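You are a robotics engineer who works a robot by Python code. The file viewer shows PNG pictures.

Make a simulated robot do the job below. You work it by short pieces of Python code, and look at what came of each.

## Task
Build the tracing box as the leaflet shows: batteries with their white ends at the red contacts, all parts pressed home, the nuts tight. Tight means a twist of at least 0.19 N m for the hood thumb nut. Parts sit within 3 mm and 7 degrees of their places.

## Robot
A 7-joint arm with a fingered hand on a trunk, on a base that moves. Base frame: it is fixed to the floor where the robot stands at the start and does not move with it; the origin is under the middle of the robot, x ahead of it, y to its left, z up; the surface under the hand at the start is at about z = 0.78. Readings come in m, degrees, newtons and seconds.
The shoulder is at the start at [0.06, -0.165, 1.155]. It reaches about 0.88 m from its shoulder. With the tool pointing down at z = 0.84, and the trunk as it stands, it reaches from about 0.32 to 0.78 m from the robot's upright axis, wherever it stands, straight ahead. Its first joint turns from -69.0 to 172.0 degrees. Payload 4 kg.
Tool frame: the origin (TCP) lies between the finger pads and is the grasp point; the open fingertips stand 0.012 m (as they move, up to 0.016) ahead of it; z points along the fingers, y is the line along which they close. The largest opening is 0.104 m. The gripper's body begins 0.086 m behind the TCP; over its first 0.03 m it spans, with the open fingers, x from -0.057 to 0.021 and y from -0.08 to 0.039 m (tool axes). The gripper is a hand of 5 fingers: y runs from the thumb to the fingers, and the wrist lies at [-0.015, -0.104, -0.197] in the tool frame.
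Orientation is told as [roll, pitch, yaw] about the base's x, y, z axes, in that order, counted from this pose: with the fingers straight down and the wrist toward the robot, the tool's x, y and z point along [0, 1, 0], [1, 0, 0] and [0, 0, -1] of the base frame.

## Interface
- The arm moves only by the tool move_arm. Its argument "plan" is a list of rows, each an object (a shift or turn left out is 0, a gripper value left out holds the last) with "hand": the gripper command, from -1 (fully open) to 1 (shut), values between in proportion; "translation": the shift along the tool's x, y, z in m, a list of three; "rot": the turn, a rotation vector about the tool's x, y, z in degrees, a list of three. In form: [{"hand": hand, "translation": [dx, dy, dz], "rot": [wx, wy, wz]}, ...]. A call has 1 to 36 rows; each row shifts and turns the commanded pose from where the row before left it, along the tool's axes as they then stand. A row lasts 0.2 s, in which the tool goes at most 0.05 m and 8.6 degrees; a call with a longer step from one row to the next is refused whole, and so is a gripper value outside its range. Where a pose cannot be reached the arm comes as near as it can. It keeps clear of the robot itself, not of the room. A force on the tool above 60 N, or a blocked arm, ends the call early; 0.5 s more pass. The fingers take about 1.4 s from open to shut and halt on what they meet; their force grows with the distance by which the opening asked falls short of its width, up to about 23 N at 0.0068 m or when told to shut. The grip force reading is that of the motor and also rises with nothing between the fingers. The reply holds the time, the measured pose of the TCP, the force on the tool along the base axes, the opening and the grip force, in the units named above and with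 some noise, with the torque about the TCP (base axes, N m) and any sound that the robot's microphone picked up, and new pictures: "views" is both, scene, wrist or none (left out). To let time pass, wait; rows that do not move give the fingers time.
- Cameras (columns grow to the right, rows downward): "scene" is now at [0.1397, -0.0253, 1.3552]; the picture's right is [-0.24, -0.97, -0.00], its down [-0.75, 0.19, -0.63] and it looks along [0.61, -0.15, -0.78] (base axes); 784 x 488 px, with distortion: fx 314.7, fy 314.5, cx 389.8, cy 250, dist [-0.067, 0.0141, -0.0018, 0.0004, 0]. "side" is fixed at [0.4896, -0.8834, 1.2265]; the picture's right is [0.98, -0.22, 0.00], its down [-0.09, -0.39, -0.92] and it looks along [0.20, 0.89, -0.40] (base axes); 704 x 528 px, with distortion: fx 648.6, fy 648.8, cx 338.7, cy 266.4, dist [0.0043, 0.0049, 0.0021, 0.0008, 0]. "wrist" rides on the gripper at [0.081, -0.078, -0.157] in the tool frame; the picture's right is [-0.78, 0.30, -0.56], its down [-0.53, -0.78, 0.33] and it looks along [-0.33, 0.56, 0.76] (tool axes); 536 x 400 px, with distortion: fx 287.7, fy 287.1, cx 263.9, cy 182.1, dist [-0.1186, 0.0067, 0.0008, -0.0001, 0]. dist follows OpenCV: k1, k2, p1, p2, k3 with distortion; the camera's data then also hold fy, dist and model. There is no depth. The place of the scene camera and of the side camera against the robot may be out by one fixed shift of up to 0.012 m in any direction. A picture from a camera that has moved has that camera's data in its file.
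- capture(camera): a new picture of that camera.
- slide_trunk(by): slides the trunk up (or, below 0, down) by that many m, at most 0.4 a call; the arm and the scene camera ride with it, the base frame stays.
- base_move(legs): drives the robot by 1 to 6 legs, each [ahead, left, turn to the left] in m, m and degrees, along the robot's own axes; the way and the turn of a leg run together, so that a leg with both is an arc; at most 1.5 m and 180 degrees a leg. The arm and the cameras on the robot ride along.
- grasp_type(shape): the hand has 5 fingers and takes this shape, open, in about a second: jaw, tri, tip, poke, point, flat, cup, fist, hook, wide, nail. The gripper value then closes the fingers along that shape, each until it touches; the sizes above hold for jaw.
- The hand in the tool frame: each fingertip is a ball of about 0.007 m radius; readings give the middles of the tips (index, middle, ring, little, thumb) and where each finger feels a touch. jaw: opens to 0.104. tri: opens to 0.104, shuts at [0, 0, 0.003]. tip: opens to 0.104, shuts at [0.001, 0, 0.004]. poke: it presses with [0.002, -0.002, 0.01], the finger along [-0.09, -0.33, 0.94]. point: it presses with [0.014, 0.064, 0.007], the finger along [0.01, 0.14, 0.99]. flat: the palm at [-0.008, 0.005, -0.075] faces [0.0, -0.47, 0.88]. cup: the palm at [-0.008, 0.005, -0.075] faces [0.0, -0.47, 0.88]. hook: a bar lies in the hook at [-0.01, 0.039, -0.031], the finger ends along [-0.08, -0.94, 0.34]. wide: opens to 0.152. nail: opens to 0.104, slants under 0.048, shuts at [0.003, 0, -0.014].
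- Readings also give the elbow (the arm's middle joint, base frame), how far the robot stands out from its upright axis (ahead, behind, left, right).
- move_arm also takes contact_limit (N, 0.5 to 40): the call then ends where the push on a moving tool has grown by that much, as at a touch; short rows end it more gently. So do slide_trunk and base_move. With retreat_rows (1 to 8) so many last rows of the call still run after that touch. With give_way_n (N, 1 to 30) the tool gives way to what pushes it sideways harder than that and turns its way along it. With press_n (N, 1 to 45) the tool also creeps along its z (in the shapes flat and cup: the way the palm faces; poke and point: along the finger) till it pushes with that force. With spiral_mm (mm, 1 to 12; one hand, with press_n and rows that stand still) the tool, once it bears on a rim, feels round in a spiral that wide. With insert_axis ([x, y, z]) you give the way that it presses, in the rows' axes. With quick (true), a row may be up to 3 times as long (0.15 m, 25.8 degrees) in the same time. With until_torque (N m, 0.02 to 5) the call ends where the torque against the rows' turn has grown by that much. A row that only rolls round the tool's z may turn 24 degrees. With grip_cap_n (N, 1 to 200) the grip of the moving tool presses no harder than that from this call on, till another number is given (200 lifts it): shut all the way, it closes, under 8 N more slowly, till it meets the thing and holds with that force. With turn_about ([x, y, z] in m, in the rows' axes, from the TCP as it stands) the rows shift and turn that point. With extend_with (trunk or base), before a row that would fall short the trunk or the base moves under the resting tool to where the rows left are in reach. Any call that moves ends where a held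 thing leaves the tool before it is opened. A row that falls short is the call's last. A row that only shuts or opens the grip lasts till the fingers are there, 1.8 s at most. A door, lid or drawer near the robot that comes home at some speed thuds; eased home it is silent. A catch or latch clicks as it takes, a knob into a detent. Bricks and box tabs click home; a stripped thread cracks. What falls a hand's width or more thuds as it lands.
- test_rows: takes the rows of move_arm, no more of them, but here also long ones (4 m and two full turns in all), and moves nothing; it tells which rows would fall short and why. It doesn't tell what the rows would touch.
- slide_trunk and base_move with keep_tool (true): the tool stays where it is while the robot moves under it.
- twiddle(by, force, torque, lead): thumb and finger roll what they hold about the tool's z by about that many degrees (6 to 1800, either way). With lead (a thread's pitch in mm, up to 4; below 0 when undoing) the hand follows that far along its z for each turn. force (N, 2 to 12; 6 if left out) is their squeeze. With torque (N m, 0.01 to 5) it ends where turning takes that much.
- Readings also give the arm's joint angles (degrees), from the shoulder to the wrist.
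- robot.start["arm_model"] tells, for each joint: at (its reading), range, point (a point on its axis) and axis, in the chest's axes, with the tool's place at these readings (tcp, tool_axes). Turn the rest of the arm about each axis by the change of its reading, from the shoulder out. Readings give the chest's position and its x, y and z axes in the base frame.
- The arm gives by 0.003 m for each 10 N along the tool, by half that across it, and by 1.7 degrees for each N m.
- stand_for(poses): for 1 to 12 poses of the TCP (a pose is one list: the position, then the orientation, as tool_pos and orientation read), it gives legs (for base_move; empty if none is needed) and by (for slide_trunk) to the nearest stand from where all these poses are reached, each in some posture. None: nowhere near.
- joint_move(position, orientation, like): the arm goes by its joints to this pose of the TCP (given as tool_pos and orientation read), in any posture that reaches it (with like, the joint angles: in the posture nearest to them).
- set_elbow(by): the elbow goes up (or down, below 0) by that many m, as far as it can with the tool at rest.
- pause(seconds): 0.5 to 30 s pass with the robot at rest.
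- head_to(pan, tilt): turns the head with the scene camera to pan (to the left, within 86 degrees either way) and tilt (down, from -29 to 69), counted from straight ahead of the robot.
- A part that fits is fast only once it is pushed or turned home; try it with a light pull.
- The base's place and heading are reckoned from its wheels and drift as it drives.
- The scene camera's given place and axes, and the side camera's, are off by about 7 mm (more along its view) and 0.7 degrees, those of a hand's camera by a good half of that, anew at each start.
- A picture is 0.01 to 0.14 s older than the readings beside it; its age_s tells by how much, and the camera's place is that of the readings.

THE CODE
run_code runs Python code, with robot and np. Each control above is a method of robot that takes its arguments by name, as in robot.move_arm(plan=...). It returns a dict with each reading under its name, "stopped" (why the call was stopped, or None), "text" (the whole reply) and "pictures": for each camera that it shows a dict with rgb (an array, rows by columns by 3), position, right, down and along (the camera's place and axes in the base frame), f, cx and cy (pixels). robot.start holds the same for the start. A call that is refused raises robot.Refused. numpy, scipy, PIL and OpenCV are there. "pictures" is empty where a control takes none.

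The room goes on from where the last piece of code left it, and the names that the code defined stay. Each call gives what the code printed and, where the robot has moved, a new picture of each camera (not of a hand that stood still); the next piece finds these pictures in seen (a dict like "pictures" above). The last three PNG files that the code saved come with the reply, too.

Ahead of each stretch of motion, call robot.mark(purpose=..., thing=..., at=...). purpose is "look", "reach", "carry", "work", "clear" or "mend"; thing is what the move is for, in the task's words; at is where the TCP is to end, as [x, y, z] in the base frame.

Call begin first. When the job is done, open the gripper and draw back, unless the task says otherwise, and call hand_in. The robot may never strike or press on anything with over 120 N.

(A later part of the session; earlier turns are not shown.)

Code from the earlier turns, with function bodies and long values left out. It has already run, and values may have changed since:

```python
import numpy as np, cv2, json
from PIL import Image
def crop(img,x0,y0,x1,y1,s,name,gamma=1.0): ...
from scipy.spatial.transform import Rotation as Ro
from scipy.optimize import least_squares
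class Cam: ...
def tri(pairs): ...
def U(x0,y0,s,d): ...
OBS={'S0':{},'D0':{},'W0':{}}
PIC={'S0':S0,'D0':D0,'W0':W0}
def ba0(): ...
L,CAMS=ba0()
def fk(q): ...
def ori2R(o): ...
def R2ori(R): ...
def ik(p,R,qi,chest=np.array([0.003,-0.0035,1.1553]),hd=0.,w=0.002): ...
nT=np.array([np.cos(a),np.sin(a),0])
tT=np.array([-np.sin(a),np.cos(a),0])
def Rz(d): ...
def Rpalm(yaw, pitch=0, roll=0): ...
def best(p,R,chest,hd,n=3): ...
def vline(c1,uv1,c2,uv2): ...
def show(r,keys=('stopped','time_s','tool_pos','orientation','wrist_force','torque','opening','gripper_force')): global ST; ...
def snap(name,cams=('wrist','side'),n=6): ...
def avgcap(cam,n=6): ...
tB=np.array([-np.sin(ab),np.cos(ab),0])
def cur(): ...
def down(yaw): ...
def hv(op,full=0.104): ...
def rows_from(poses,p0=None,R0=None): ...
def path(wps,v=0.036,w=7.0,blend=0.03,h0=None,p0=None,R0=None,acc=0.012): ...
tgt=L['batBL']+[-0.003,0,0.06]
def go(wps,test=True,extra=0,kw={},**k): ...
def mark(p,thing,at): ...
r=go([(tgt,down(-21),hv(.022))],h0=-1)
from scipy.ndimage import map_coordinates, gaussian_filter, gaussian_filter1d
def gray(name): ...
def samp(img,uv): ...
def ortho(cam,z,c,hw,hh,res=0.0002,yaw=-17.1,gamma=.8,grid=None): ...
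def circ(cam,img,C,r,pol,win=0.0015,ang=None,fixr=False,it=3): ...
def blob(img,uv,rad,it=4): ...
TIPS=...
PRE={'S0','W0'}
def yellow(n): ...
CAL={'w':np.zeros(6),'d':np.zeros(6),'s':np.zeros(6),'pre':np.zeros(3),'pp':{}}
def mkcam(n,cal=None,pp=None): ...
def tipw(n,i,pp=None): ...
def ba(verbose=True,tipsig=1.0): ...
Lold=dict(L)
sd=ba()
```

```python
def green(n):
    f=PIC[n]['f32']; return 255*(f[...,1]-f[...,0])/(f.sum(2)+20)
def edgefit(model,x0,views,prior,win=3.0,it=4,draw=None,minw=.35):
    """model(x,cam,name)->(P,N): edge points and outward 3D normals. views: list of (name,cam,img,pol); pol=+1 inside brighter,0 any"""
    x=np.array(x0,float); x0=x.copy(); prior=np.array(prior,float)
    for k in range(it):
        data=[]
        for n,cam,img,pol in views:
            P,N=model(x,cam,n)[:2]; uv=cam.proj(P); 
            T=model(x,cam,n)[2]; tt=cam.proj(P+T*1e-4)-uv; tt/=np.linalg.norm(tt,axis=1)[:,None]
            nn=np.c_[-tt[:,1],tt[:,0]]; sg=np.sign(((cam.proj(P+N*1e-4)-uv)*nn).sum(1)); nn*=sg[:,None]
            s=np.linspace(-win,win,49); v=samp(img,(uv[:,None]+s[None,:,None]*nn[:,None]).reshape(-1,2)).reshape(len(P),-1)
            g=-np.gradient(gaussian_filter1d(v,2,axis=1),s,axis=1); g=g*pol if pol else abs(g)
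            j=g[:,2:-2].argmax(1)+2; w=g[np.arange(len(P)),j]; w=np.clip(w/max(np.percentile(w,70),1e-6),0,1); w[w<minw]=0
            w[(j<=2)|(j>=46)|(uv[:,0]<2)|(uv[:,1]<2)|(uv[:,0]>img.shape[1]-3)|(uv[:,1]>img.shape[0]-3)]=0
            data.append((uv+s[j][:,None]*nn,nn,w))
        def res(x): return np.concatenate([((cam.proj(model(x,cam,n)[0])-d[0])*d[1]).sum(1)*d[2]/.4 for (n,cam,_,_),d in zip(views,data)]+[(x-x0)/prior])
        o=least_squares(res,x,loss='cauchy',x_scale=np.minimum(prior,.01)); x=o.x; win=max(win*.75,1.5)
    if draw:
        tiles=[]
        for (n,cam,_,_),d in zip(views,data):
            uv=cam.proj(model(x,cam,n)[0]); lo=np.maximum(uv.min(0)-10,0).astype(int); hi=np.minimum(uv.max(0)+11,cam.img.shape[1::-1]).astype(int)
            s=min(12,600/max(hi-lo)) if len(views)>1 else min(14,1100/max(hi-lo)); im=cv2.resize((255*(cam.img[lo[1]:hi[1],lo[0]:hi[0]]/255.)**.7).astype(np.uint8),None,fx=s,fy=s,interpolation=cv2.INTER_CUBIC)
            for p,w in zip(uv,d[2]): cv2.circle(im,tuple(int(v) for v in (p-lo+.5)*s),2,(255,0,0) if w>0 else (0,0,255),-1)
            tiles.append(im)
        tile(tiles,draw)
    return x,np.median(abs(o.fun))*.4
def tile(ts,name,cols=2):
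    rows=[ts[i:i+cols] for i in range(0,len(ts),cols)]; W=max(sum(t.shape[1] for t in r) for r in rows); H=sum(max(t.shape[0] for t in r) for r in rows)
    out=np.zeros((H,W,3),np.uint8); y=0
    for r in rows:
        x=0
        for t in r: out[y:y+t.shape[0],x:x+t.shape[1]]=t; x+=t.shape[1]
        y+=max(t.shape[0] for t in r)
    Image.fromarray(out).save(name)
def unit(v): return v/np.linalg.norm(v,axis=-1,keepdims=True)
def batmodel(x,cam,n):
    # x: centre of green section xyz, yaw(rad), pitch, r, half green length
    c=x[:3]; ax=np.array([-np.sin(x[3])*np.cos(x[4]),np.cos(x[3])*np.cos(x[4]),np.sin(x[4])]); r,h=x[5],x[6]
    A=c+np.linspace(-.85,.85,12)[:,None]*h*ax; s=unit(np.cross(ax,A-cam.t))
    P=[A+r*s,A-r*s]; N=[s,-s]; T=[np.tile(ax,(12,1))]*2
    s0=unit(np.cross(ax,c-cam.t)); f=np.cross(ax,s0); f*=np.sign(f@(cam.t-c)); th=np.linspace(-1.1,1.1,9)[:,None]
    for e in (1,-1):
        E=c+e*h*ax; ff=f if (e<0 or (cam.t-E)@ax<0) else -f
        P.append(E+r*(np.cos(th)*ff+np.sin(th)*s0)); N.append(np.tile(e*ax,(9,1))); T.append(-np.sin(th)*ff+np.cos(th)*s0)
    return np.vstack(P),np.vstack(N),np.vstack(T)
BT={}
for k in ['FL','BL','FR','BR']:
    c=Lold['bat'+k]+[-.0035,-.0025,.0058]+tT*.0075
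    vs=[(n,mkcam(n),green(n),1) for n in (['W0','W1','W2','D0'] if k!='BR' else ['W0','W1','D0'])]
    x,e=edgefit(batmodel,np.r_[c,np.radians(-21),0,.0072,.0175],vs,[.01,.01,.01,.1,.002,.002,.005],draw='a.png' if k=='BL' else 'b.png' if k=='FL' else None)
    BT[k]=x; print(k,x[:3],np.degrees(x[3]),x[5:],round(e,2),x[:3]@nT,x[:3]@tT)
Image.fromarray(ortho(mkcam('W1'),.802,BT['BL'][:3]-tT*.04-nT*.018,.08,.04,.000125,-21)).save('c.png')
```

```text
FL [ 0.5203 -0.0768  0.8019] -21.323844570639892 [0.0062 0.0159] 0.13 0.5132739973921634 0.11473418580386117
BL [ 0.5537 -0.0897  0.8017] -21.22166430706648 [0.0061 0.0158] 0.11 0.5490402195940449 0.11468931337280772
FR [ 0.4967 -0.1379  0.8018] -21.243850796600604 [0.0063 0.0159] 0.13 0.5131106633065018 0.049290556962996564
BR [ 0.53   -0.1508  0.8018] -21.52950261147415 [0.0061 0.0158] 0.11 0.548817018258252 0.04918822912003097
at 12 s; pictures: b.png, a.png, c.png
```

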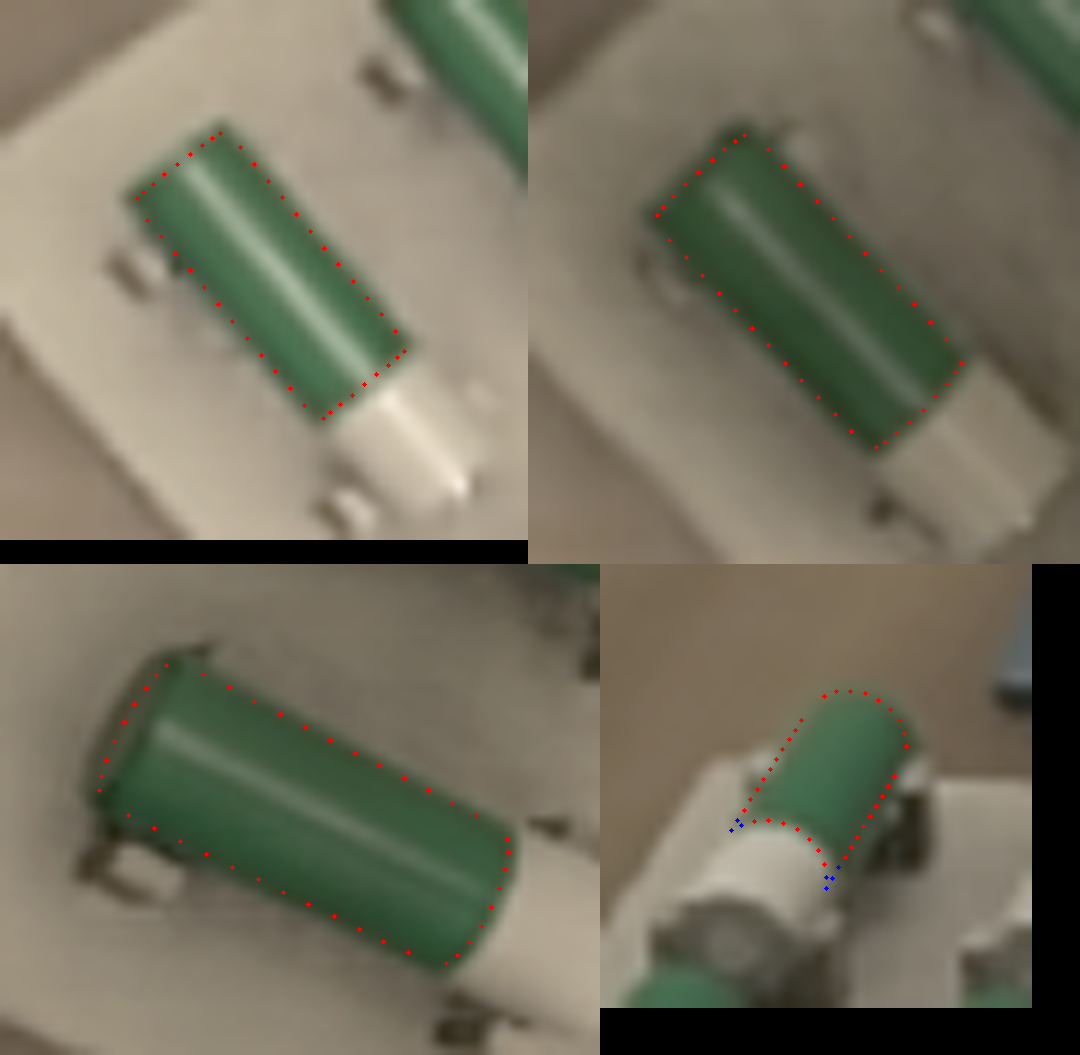

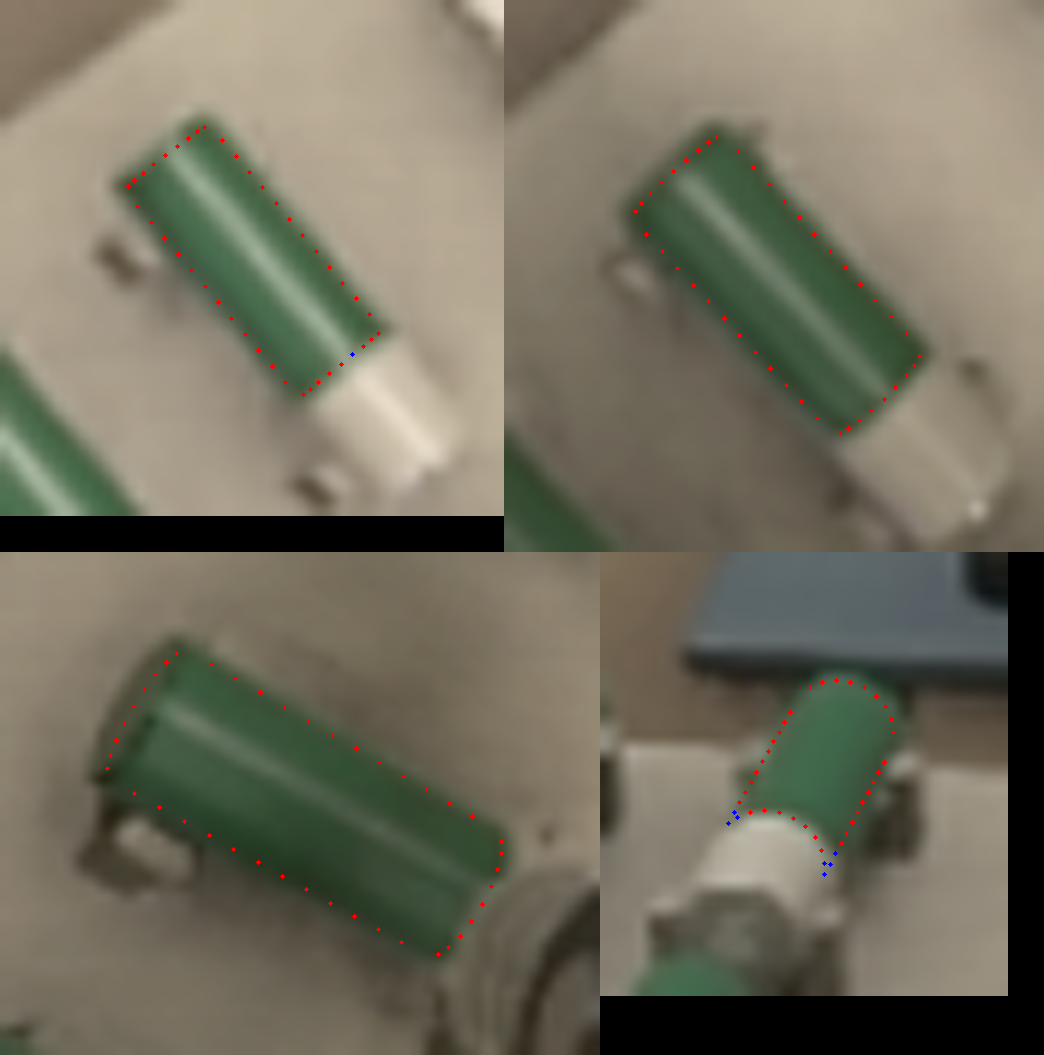

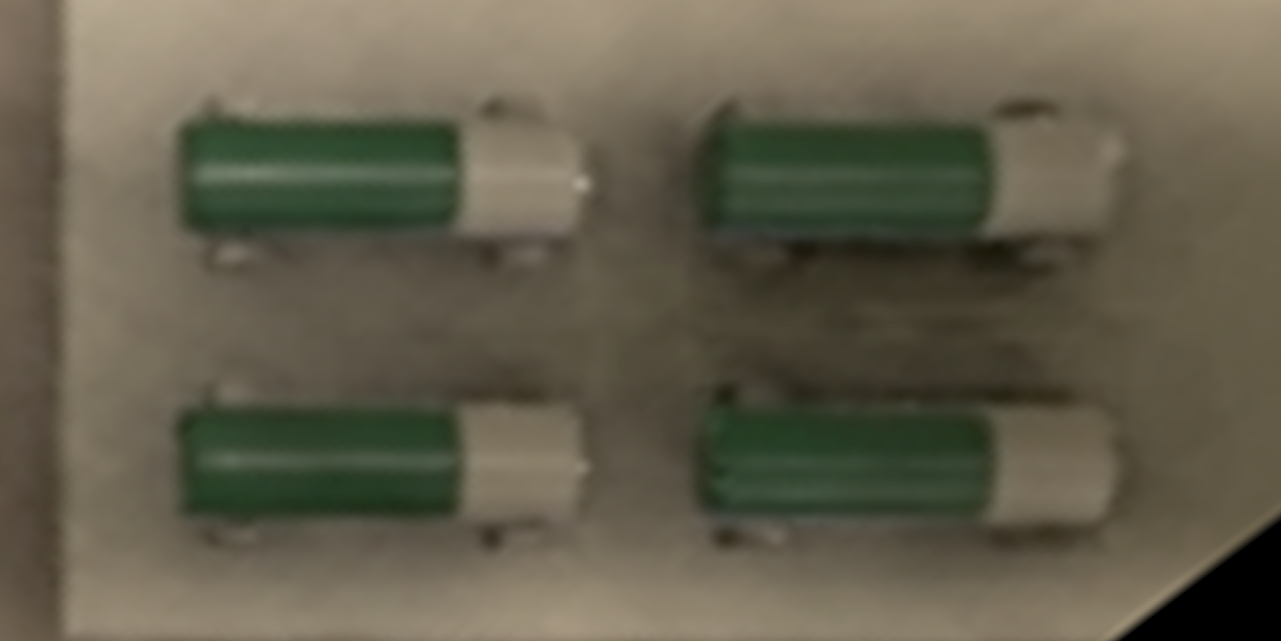

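```python
def batc(k): return BT[k][:3]-tT*.0075
def shut(cap=200,h=1):
    r=show(robot.move_arm(plan=[{'hand':h}],grip_cap_n=cap)); print('   tips',r['fingertips'][0],r['fingertips'][4]); return r
g=batc('BL')+[0,0,.004]
mark('reach','first battery',g)
r=go([(g+[0,0,.02],down(-21.3),hv(.0185)),(g,down(-21.3),hv(.0185))],v=.02,acc=.008); print(g,r['fingertips'])
snap('3',('wrist',))
crop(PIC['W3']['rgb'],180,160,320,300,8,'a.png',.6)
```

```text
stopped=None | time_s=13.5 | tool_pos=[0.5527, -0.095, 0.8066] | orientation=[-0.2, -0.3, -21.6] | wrist_force=[0.1, 0.3, -0.6] | torque=[0.04, -0.02, 0.01] | opening=0.0156 | gripper_force=0.2
    joints allow a turn about the tool's z of : [280.0, -70.0]
[ 0.551  -0.0967  0.8057] [[0.0007, 0.0161, 0.0039], [-0.0088, -0.0042, -0.0464], [-0.0253, -0.0083, -0.0542], [-0.0375, -0.0076, -0.0622], [0.0003, -0.017, 0.004]]
at 14 s; pictures: scene, wrist, side, a.png
```

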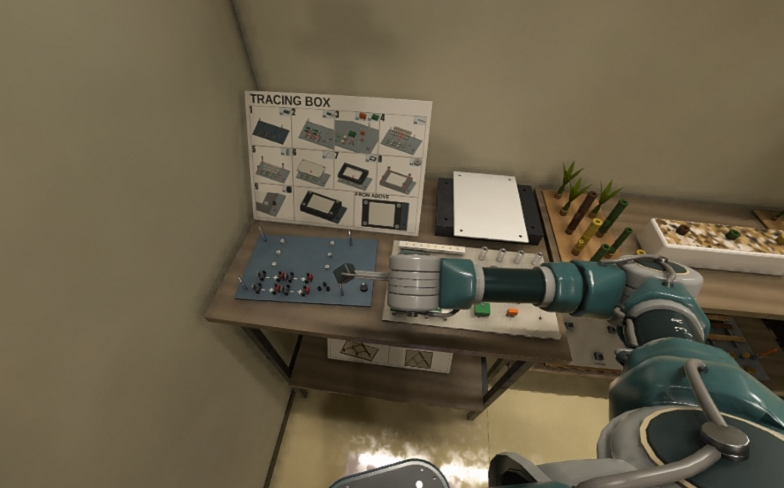

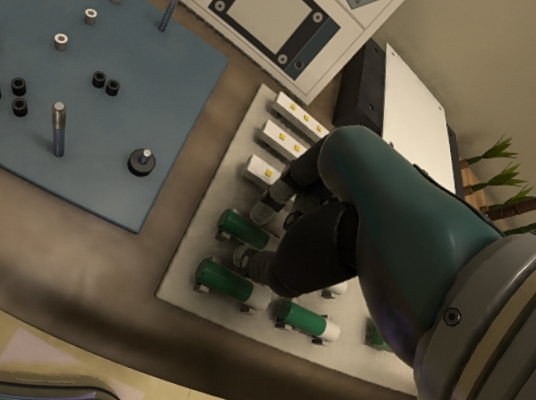

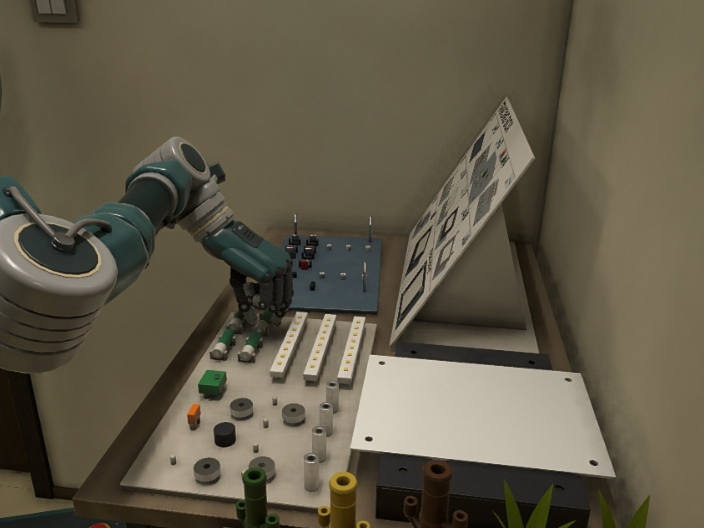

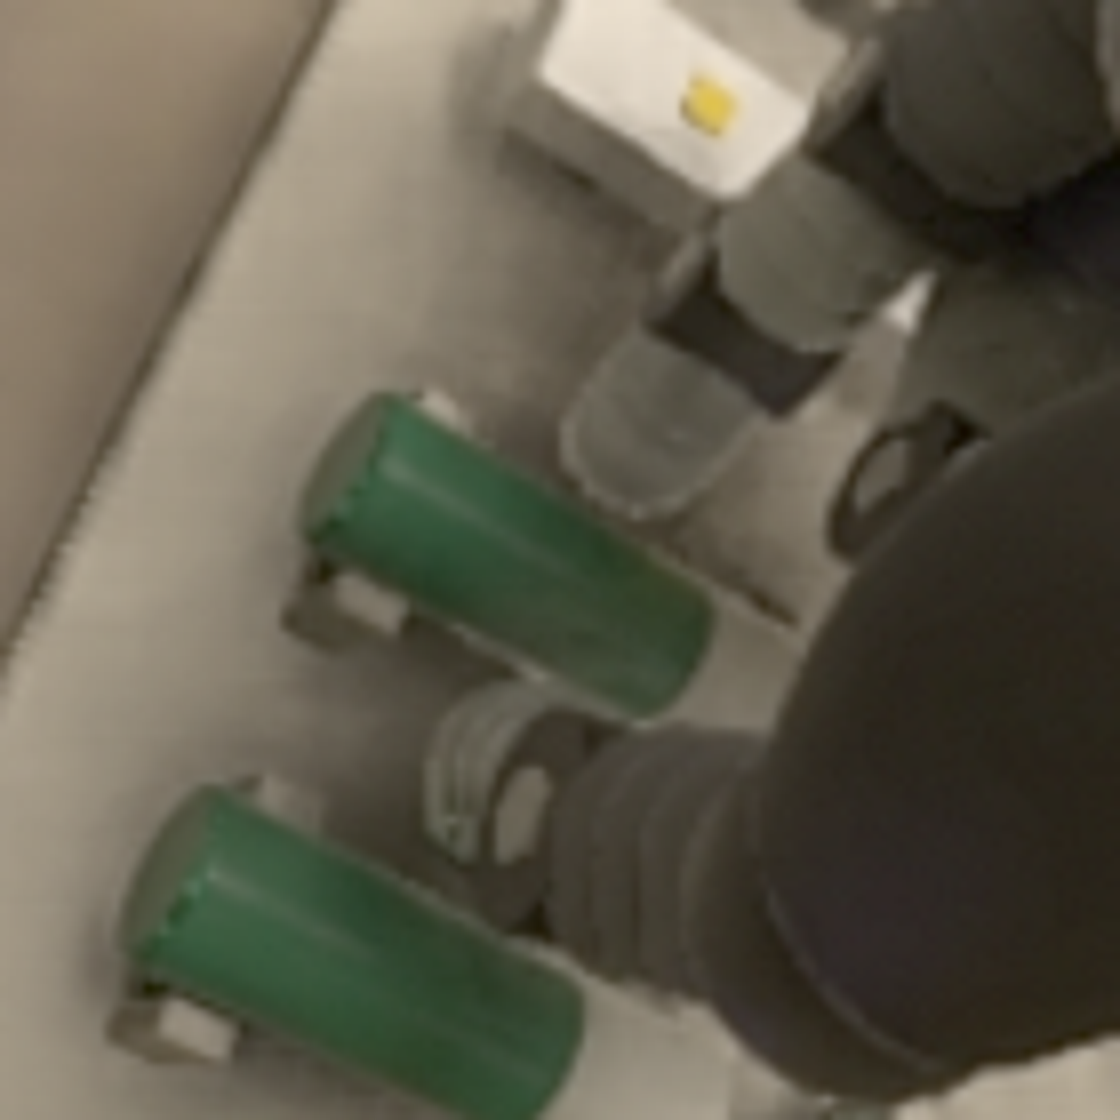

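```python
def rel(p,st):
    c=Cam(p); R=ori2R(st['orientation']); return R.T@(c.t-st['tool_pos']),R.T@c.R
for p,st in [(robot.start['pictures']['wrist'],robot.start),(PIC['W1'],PIC['W1']['st']),(PIC['W2'],PIC['W2']['st']),(PIC['W3'],PIC['W3']['st']),(seen['wrist'],ST)]:
    t,R=rel(p,st); print(t,Ro.from_matrix(R).as_rotvec()*57.3,p['position'])
r=show(robot.pause(seconds=.5)); print(r['text'])
p=robot.capture(camera='wrist')['pictures']['wrist']; t,R=rel(p,ST); print(t,Ro.from_matrix(R).as_rotvec()*57.3,p['position'])
```

```text
[ 0.0806 -0.079  -0.1561] [-38.6052  38.5488 143.7374] [ 0.4283 -0.0473  1.2108]
[ 0.0814 -0.078  -0.1564] [-38.5117  38.4082 143.7726] [ 0.5377 -0.0124  1.2114]
[ 0.082  -0.0773 -0.1576] [-38.6356  38.6037 143.7342] [0.508  0.0105 1.0138]
[ 0.0782 -0.0784 -0.1558] [-38.5633  38.4845 143.4076] [0.5081 0.0074 0.9617]
[ 0.0782 -0.0784 -0.1558] [-38.5633  38.4845 143.4076] [0.5081 0.0074 0.9617]
stopped=None | time_s=14.0 | tool_pos=[0.5527, -0.0948, 0.8069] | orientation=[-0.2, -0.2, -21.4] | wrist_force=[-0.4, 0.2, 0.0] | torque=[-0.02, -0.03, 0.01] | opening=0.0156 | gripper_force=0.1
    mean force : [-0.31, 0.16, 0.31]
time_s: 14.0
tool_pos: [0.5527, -0.0948, 0.8069]
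orientation: [-0.2, -0.2, -21.4]
wrist_force: [-0.4, 0.2, 0.0]
mean force: [-0.31, 0.16, 0.31]
torque: [-0.02, -0.03, 0.01]
opening: 0.0156
gripper_force: 0.1
shape: tip
fingertips: [[0.0007, 0.0161, 0.0039], [-0.0088, -0.0042, -0.0464], [-0.0253, -0.0083, -0.0542], [-0.0375, -0.0076, -0.0622], [0.0003, -0.017, 0.004]]
joint angles: [47.7, 48.8, -74.6, 128.7, -159.4, 96.5, -86.6]
elbow: [0.3491, -0.3748, 0.9987]
trunk travel left (down, up): [-0.65, 0.26]
robot x, y, heading: [0.1095, 0.0341, 0.0]
stands out: [0.486, 0.24, 0.24, 0.481]
chest position: [0.1126, 0.0323, 1.1542]
chest axes: [[1.0, -0.0014, -0.0019], [0.0014, 1.0, 0.0026], [0.0019, -0.0026, 1.0]]
head pan, tilt: [-14.1, 50.8]
[ 0.0784 -0.0783 -0.1556] [-38.6637  38.6253 143.5722] [0.5081 0.0075 0.962 ]
at 14 s; pictures: scene, wrist, side
```

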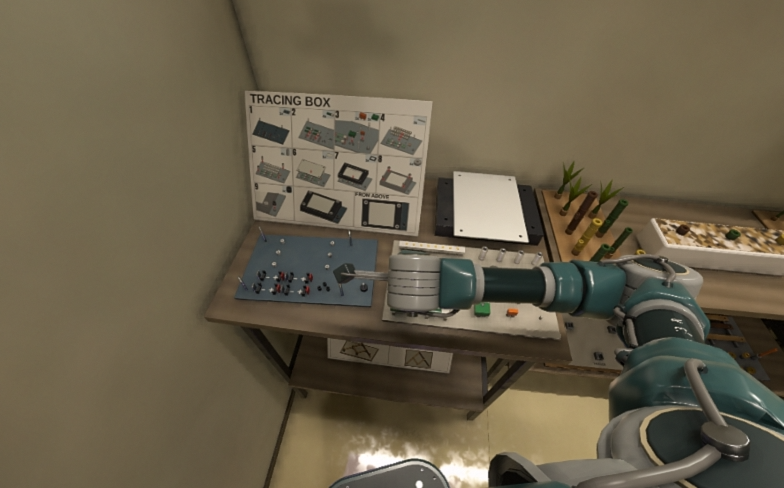

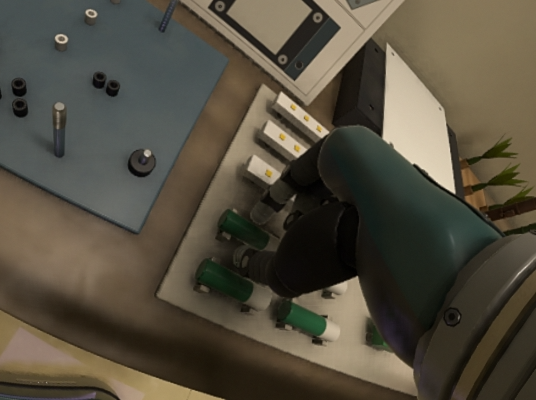

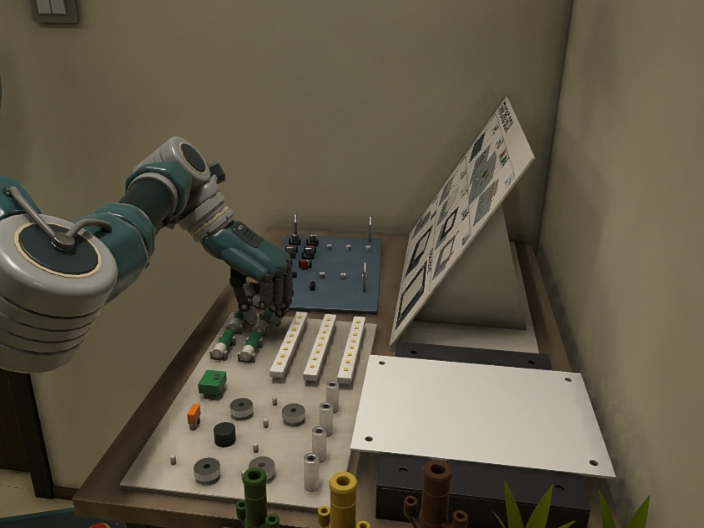

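```python
def autoobs(n,keys=None,verbose=False,cam=None):
    cam=cam or mkcam(n); G=gray(n); Y=yellow(n); o={}
    for k in (keys or L):
        uv=cam.proj(L[k])[0]; dist=(L[k]-cam.t)@cam.R[:,2]
        if dist<.05 or not(6<uv[0]<G.shape[1]-7 and 6<uv[1]<G.shape[0]-7): continue
        px=cam.K[0,0]/np.linalg.norm(L[k]-cam.t)
        if k[0]=='l':
            u=blob(Y,uv,max(3.5,px*.0048),6)
            ring=u+px*.004*np.c_[np.cos(np.arange(12)*.5236),np.sin(np.arange(12)*.5236)]
            if samp(Y,u[None])[0]>65 and samp(G,ring).min()>110: o[k]=u
    return o
crop(PIC['W3']['rgb'],0,0,330,310,4,'a.png',.8)
print(autoobs('W3',[k for k in L if k[0]=='l']))
for n in ['W0','W1','W2','D0']:
    o=autoobs(n,[k for k in L if k[0]=='l']); print(n,len(o),max(np.linalg.norm(o[k]-mkcam(n).proj(L[k])[0]) for k in o) if o else 0)
```

```text
{'l1a': array([268.5294, 172.5395]), 'l2a': array([281.8875, 136.0661]), 'l3a': array([292.9903, 106.2864]), 'l1b': array([268.5279, 172.5401]), 'l2b': array([296.6269, 147.6496]), 'l2c': array([296.6261, 147.65  ]), 'l3b': array([306.2424, 117.4297]), 'l3c': array([306.2423, 117.4292]), 'l3d': array([318.8137, 127.9661])}
W0 24 2.8266137602881134
W1 21 7.028379182909151
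W2 8 9.575014925625544
D0 23 5.154991751532258
at 14 s; pictures: a.png
```

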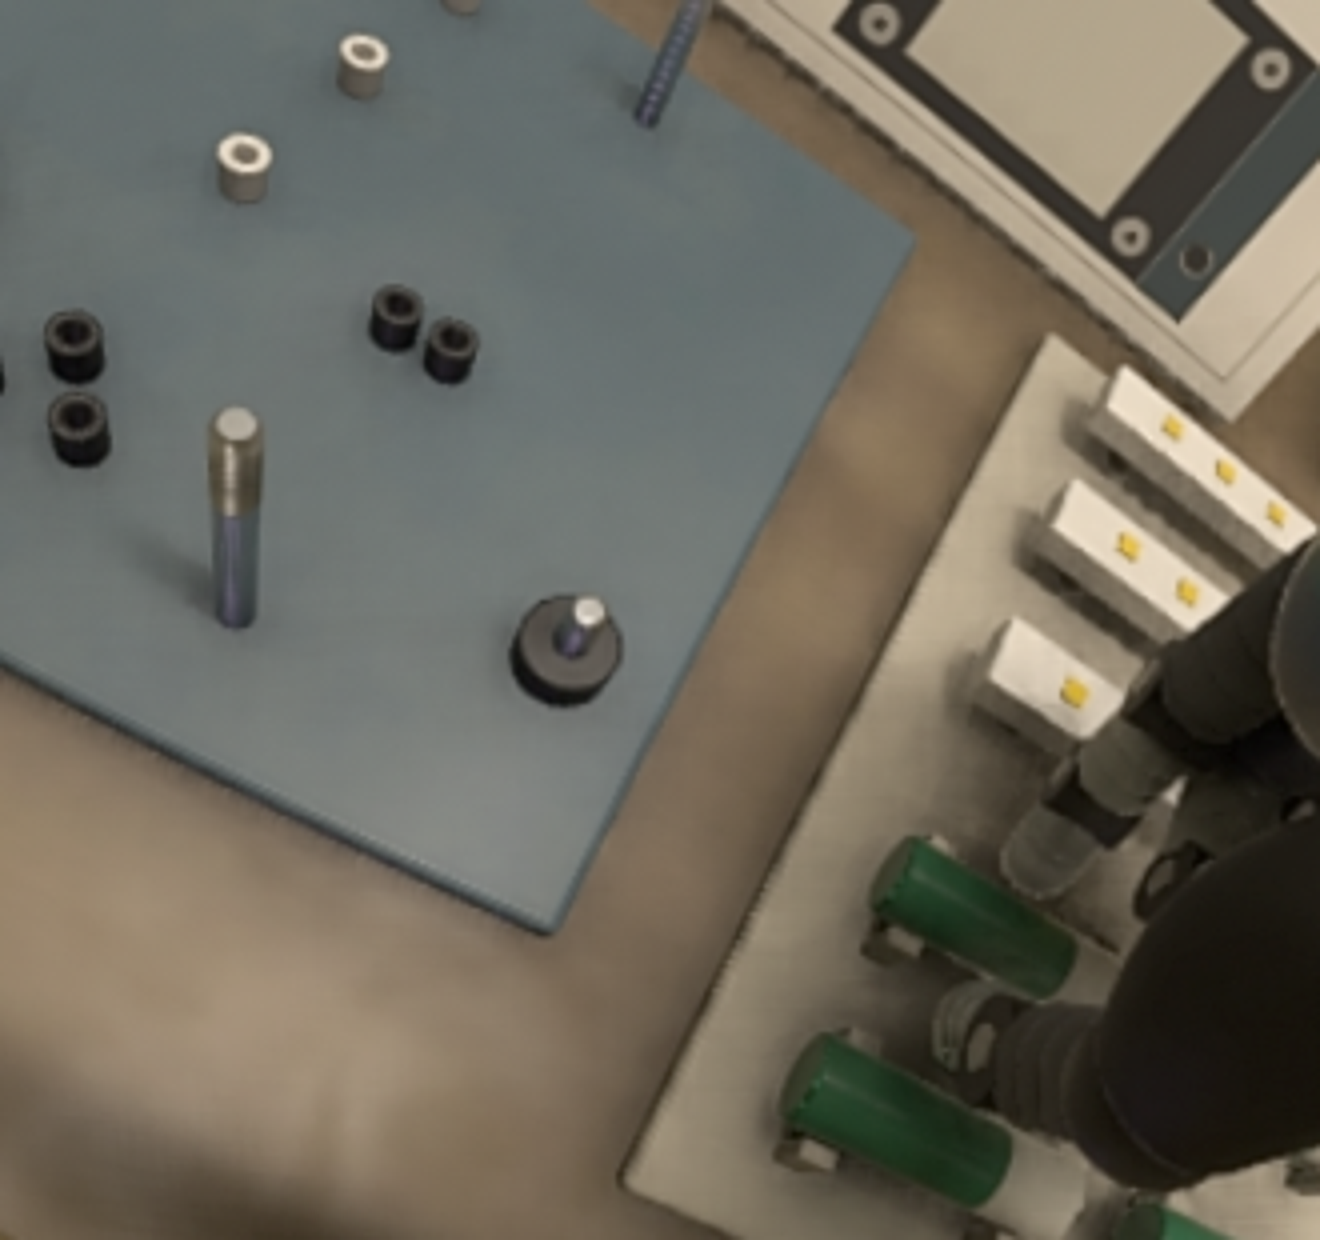

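```python
for b in '123':
    for i,ch in enumerate('abcdefgh'):
        if ch not in 'ah': L[f'l{b}{ch}']=L[f'l{b}a']+(L[f'l{b}h']-L[f'l{b}a'])*i/7
LED=[k for k in L if k[0]=='l']
def addled(n,tol=2.5,cam=None):
    cam=cam or mkcam(n); o=autoobs(n,LED,cam=cam)
    o={k:v for k,v in o.items() if np.linalg.norm(v-cam.proj(L[k])[0])<tol}; OBS.setdefault(n,{}).update(o); return len(o)
for n in ['W0','W1','W2','D0']: print(addled(n,1.))
OBS['W3']=U(0,0,4,dict(sR1=(244,153),sR2=(363,51),bBR=(646,120),cBR=(917,236),cFR=(553,930),f1=(397,302),f2=(451,338),g2=(73,331),g3=(78,414),tFR=(236,424),bFR=(235,615),shaft=(589,611),trBL=(1053,332),trFL=(622,1180)))
print(addled('W3',4))
def pnp(n,obs=None,st=(.003,.005)):
    obs=obs or OBS[n]; ks=[k for k in obs if k in L]; X=np.array([L[k] for k in ks]); uv=np.array([obs[k] for k in ks])
    o=least_squares(lambda p:np.r_[((mkcam(n,pp=p).proj(X)-uv)/.25).ravel(),p[:3]/st[0],p[3:]/st[1]],np.zeros(6),loss='soft_l1',x_scale=.001)
    return o.x,np.median(abs(o.fun[:-6]))*.25
print(pnp('W3')[0]*1e3,pnp('W3')[1]); print((mkcam('W3').proj(np.array([L[k] for k in OBS['W3']]))-np.array(list(OBS['W3'].values()))).round(1).T)
for st in [robot.start,PIC['W1']['st'],PIC['W2']['st'],PIC['W3']['st']]:
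    t,R,_,_=fk(np.array(st['joint angles'])); C=np.array(st['chest axes']).T
    print((np.array(st['chest position'])+C@t-st['tool_pos'])*1e3, R2ori(C@R)-st['orientation'])
```

```text
24
19
6
23
6
[ 0.6338  2.06    0.877   0.5128 -0.7444 -1.5257] 0.12219678495682729
[[-2.6 -2.2 -1.1 -2.  -3.3 -2.7 -2.3 -2.9 -3.2 -4.3 -3.4 -3.2 -2.  -1.3 -1.4 -1.  -0.9 -1.  -0.9 -0.8]
 [-3.2 -2.6 -2.5 -2.  -2.9 -3.  -3.  -3.3 -3.6 -3.7 -2.8 -2.5 -1.2 -1.6 -1.7 -1.8 -1.7 -1.8 -1.7 -1.5]]
[-3.5096  2.4548  1.2328] [-0.2067 -0.2042  0.0152]
[-3.0267  1.9997  1.0894] [-0.1476 -0.1434 -0.1711]
[-0.4248  2.9922  0.2713] [-0.0456 -0.26   -0.1063]
[-1.2949  1.4935  0.0553] [-0.0475 -0.2232  0.1541]
at 14 s; pictures: none, as the robot has not moved
```

```python
PIC['W0']['st']={k:v for k,v in robot.start.items() if k not in('pictures','text')}
PIC['W3']['st']=dict(PIC['W3']['st'],tool_pos=[0.5527,-0.0949,0.80675],orientation=[-.2,-.25,-21.5])
TIPS['W3']=U(180,160,8,{0:(634,446)})
TW=np.array([.081,-.078,-.157]); RW=Ro.from_matrix([rel(PIC[n],PIC[n]['st'])[1] for n in ['W0','W1','W2','W3']]).mean().as_matrix()
for n in ['W0','W1','W2','W3']: PIC[n]['orig']={k:PIC[n][k] for k in('position','right','down','along')}
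def usetool(n):
    p=PIC[n]; p.setdefault('orig',{k:p[k] for k in('position','right','down','along')}); R=ori2R(p['st']['orientation']); p['position']=np.array(p['st']['tool_pos'])+R@TW; p['right'],p['down'],p['along']=(R@RW).T
print('camera reading'); sd=ba()
print({k:L[k] for k in ['sR1','l1a']})
for n in ['W0','W1','W2','W3']: usetool(n)
print('tool reading'); sd=ba(); print({k:L[k] for k in ['sR1','l1a']})
```

```text
camera reading
wrist [ 3.3851  1.4794 -1.3256 -1.0254  2.8077 -4.6032] sd [0.597  0.5394 0.5254 2.3085 2.3138 2.4565]
side [ -9.2794  -4.3872   8.2688 -10.2061   0.3266  -5.2708] pre [-0.1833  0.4697 -0.8681]
S0 52 0.17 {'dcFR': 0.8} 
D0 70 0.08 {} 
W0 52 0.08 {'cBR': 0.8, 'trFL': 0.8} [ 0.  -0.   0.1  0.2 -0.4 -0.1]
W2 26 0.16 {'trBL': 0.8} [-0.4 -0.8 -0.4  0.   0.7  0.2]
W1 54 0.1 {'cFR': 0.9} [ 0.1 -0.  -0.1 -1.   0.   0.4]
W3 20 0.11 {'trFL': 1.0} [ 0.3  0.8  0.3  0.7 -0.5 -0.4]
W1 {0: array([ 0.2, -0. ])}
W2 {0: array([-0.3,  0.2]), 4: array([1.4, 0.1])}
D1 {0: array([-0.1, -0.2]), 4: array([0.1, 0.5])}
D2 {0: array([-1. ,  0.2]), 4: array([ 0.2, -0.5])}
W3 {0: array([-1.7, -5. ])}
{'sR1': array([0.6592, 0.0484, 0.7957]), 'l1a': array([ 0.5982, -0.1074,  0.8065])}
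tool reading
wrist [ 4.3872  1.2238 -1.2313  1.4692 -3.1703 -1.2   ] sd [0.5877 0.5378 0.5376 2.3227 2.313  2.4629]
side [-8.4079  0.9422  9.6595 -2.7129 -0.1834 -6.4008] pre [-0.6995 -0.2675 -1.7809]
S0 52 0.21 {'dcFR': 0.8} 
D0 70 0.08 {} 
W0 52 0.08 {'cBR': 0.8, 'trFL': 0.7} [ 0.  -0.  -0.1  0.3 -0.3 -0.1]
W2 26 0.1 {'trBL': 0.8} [ 0.7  0.5  0.5  1.5 -1.8 -0.5]
W1 54 0.09 {'cFR': 0.8} [-0.  -0.1 -0.1 -0.8  1.2 -0.4]
W3 20 0.12 {'trFL': 1.4} [-0.6 -0.4 -0.4 -0.9  0.7  1.3]
W1 {0: array([-0.6,  1.4])}
W2 {0: array([-0.1, -0.5]), 4: array([ 1.5, -0.6])}
D1 {0: array([-0.4,  0.4]), 4: array([-0.2,  0.7])}
D2 {0: array([-0.8, -0.1]), 4: array([ 0.3, -0.8])}
W3 {0: array([ 0.7, -1.5])}
{'sR1': array([0.66  , 0.05  , 0.7976]), 'l1a': array([ 0.599 , -0.1058,  0.807 ])}
at 14 s; pictures: none, as the robot has not moved
```

```python
import inspect
def snap(name,cams=('wrist',),n=6):
    for c in cams:
        q=avgcap(c,n); q['st']={k:v for k,v in ST.items() if k not in('pictures','text')}
        nm={'wrist':'W','side':'D','scene':'S'}[c]+name; PIC[nm]=q
        if c=='wrist': usetool(nm)
r=shut(); print(r['text'])
snap('4')
crop(PIC['W4']['rgb'],180,160,320,300,8,'a.png',.6)
print(PIC['W4']['orig']['position'],PIC['W4']['position'])
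```

```text
stopped=None | time_s=15.1 | tool_pos=[0.5524, -0.095, 0.807] | orientation=[-0.2, -0.3, -21.5] | wrist_force=[-0.2, -0.3, 0.1] | torque=[-0.03, 0.0, -0.02] | opening=0.005 | gripper_force=22.7
    mean force : [-0.23, -0.29, 0.31]
    touch : [[0.0019, 0.006, 0.0043], None, None, None, [0.0002, -0.0074, 0.0042]]
    joints allow a turn about the tool's z of : [280.0, -70.0]
   tips [0.0017, 0.0095, 0.0037] [0.0007, -0.0121, 0.0025]
time_s: 15.1
tool_pos: [0.5524, -0.095, 0.807]
orientation: [-0.2, -0.3, -21.5]
wrist_force: [-0.2, -0.3, 0.1]
mean force: [-0.23, -0.29, 0.31]
torque: [-0.03, 0.0, -0.02]
opening: 0.005
gripper_force: 22.7
shape: tip
fingertips: [[0.0017, 0.0095, 0.0037], [-0.0093, -0.003, -0.0523], [-0.0254, -0.0073, -0.0598], [-0.036, -0.0068, -0.0661], [0.0007, -0.0121, 0.0025]]
touch: [[0.0019, 0.006, 0.0043], -, -, -, [0.0002, -0.0074, 0.0042]]
joint angles: [47.7, 48.8, -74.6, 128.7, -159.3, 96.5, -86.6]
elbow: [0.3491, -0.3748, 0.9987]
joints allow a turn about the tool's z of: [280.0, -70.0]
trunk travel left (down, up): [-0.65, 0.26]
robot x, y, heading: [0.1095, 0.0341, 0.0]
stands out: [0.485, 0.24, 0.24, 0.481]
chest position: [0.1124, 0.0323, 1.1542]
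chest axes: [[1.0, -0.0015, -0.0017], [0.0015, 1.0, 0.0026], [0.0017, -0.0026, 1.0]]
head pan, tilt: [-14.1, 50.8]
[0.5078 0.0074 0.9621] [0.509  0.0098 0.9633]
at 15 s; pictures: scene, wrist, side, a.png
```

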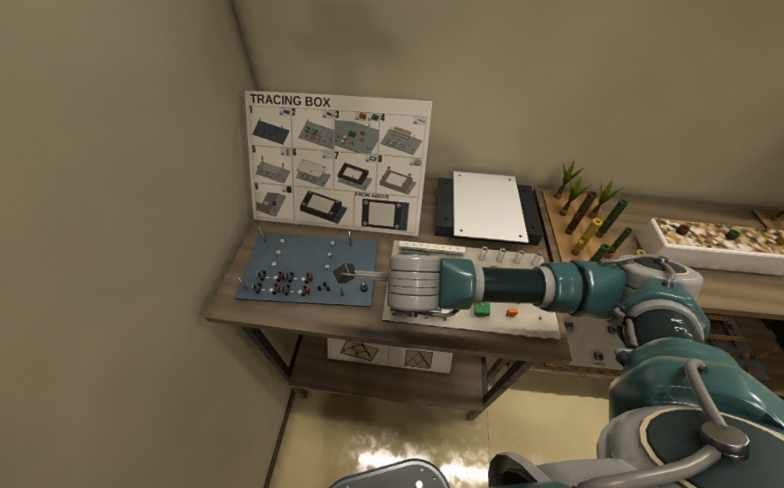

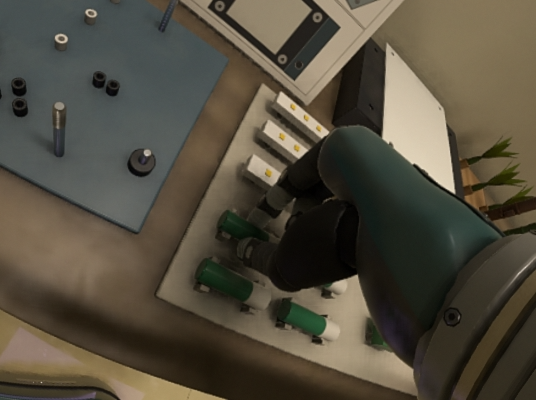

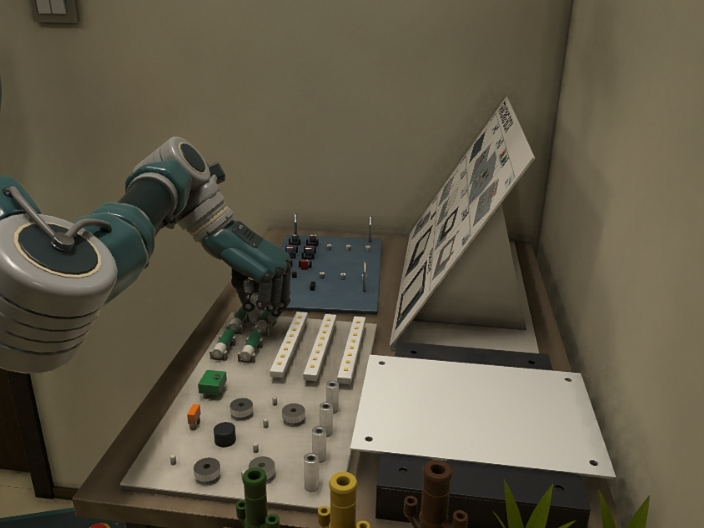

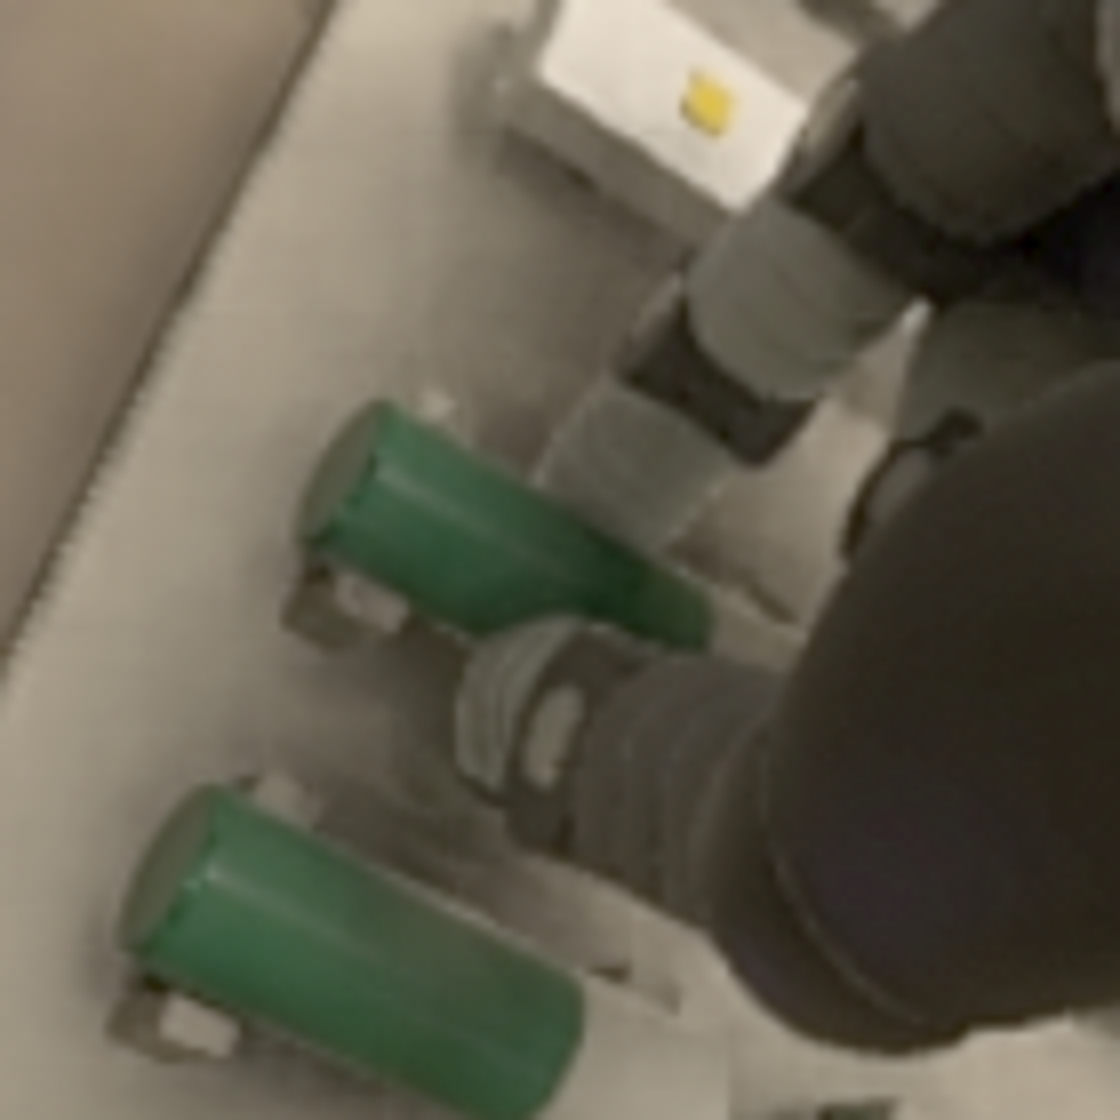

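```python
for k in ['mFL','pFL','mBL']:
    L[k]=mkcam('W0').onz(OBS['W0'][k],L['pBR'][2])
print({k:L[k] for k in L if k[0] in 'mp'})
H={k:(L['m'+k]+L['p'+k])/2 for k in ['FL','BL','FR','BR']}
p,R=cur()
hov=np.r_[H['BL'][:2],.830]+tB*.002
mark('carry','first battery',np.r_[hov[:2],.803])
r=go([(p+[0,0,.06],down(-21)),(hov+[0,0,.04],down(-17.1)),(hov,down(-17.1))],extra=1); print(hov,r['fingertips'],r['joint angles'])
snap('5',('wrist','side'))
crop(PIC['W5']['rgb'],130,100,400,370,4.6,'a.png',.6)
crop(PIC['D5']['rgb'],250,180,390,300,8,'b.png',.6)
print(PIC['W5']['orig']['position'],PIC['W5']['position'])
```

```text
{'mFL': array([0.6365, 0.1897, 0.7914]), 'pFL': array([0.6315, 0.173 , 0.7914]), 'mBL': array([0.6666, 0.1802, 0.7914]), 'pBL': array([0.6624, 0.164 , 0.7904]), 'mFR': array([0.6174, 0.1304, 0.7918]), 'pFR': array([0.6136, 0.1141, 0.7906]), 'mBR': array([0.6481, 0.1211, 0.7915]), 'pBR': array([0.6439, 0.1046, 0.7914])}
stopped=None | time_s=18.8 | tool_pos=[0.6649, 0.172, 0.8279] | orientation=[-0.3, -0.1, -17.3] | wrist_force=[0.1, 0.0, -0.6] | torque=[-0.05, 0.02, -0.04] | opening=0.0045 | gripper_force=23.1
    touch : [[0.0021, 0.0063, 0.006], None, None, None, [0.0008, -0.0069, 0.0052]]
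    joints allow a turn about the tool's z of : [70.0, -80.0]
[0.6651 0.174  0.83  ] [[0.0017, 0.0095, 0.0037], [-0.0088, -0.002, -0.0577], [-0.0253, -0.0056, -0.0661], [-0.0371, -0.0057, -0.0702], [0.0009, -0.0122, 0.0028]] [74.3, 1.9, -93.3, 83.2, -141.8, 91.6, -79.1]
[0.6142 0.2737 0.9863] [0.6145 0.2734 0.9843]
at 19 s; pictures: scene, wrist, side, a.png, b.png
```

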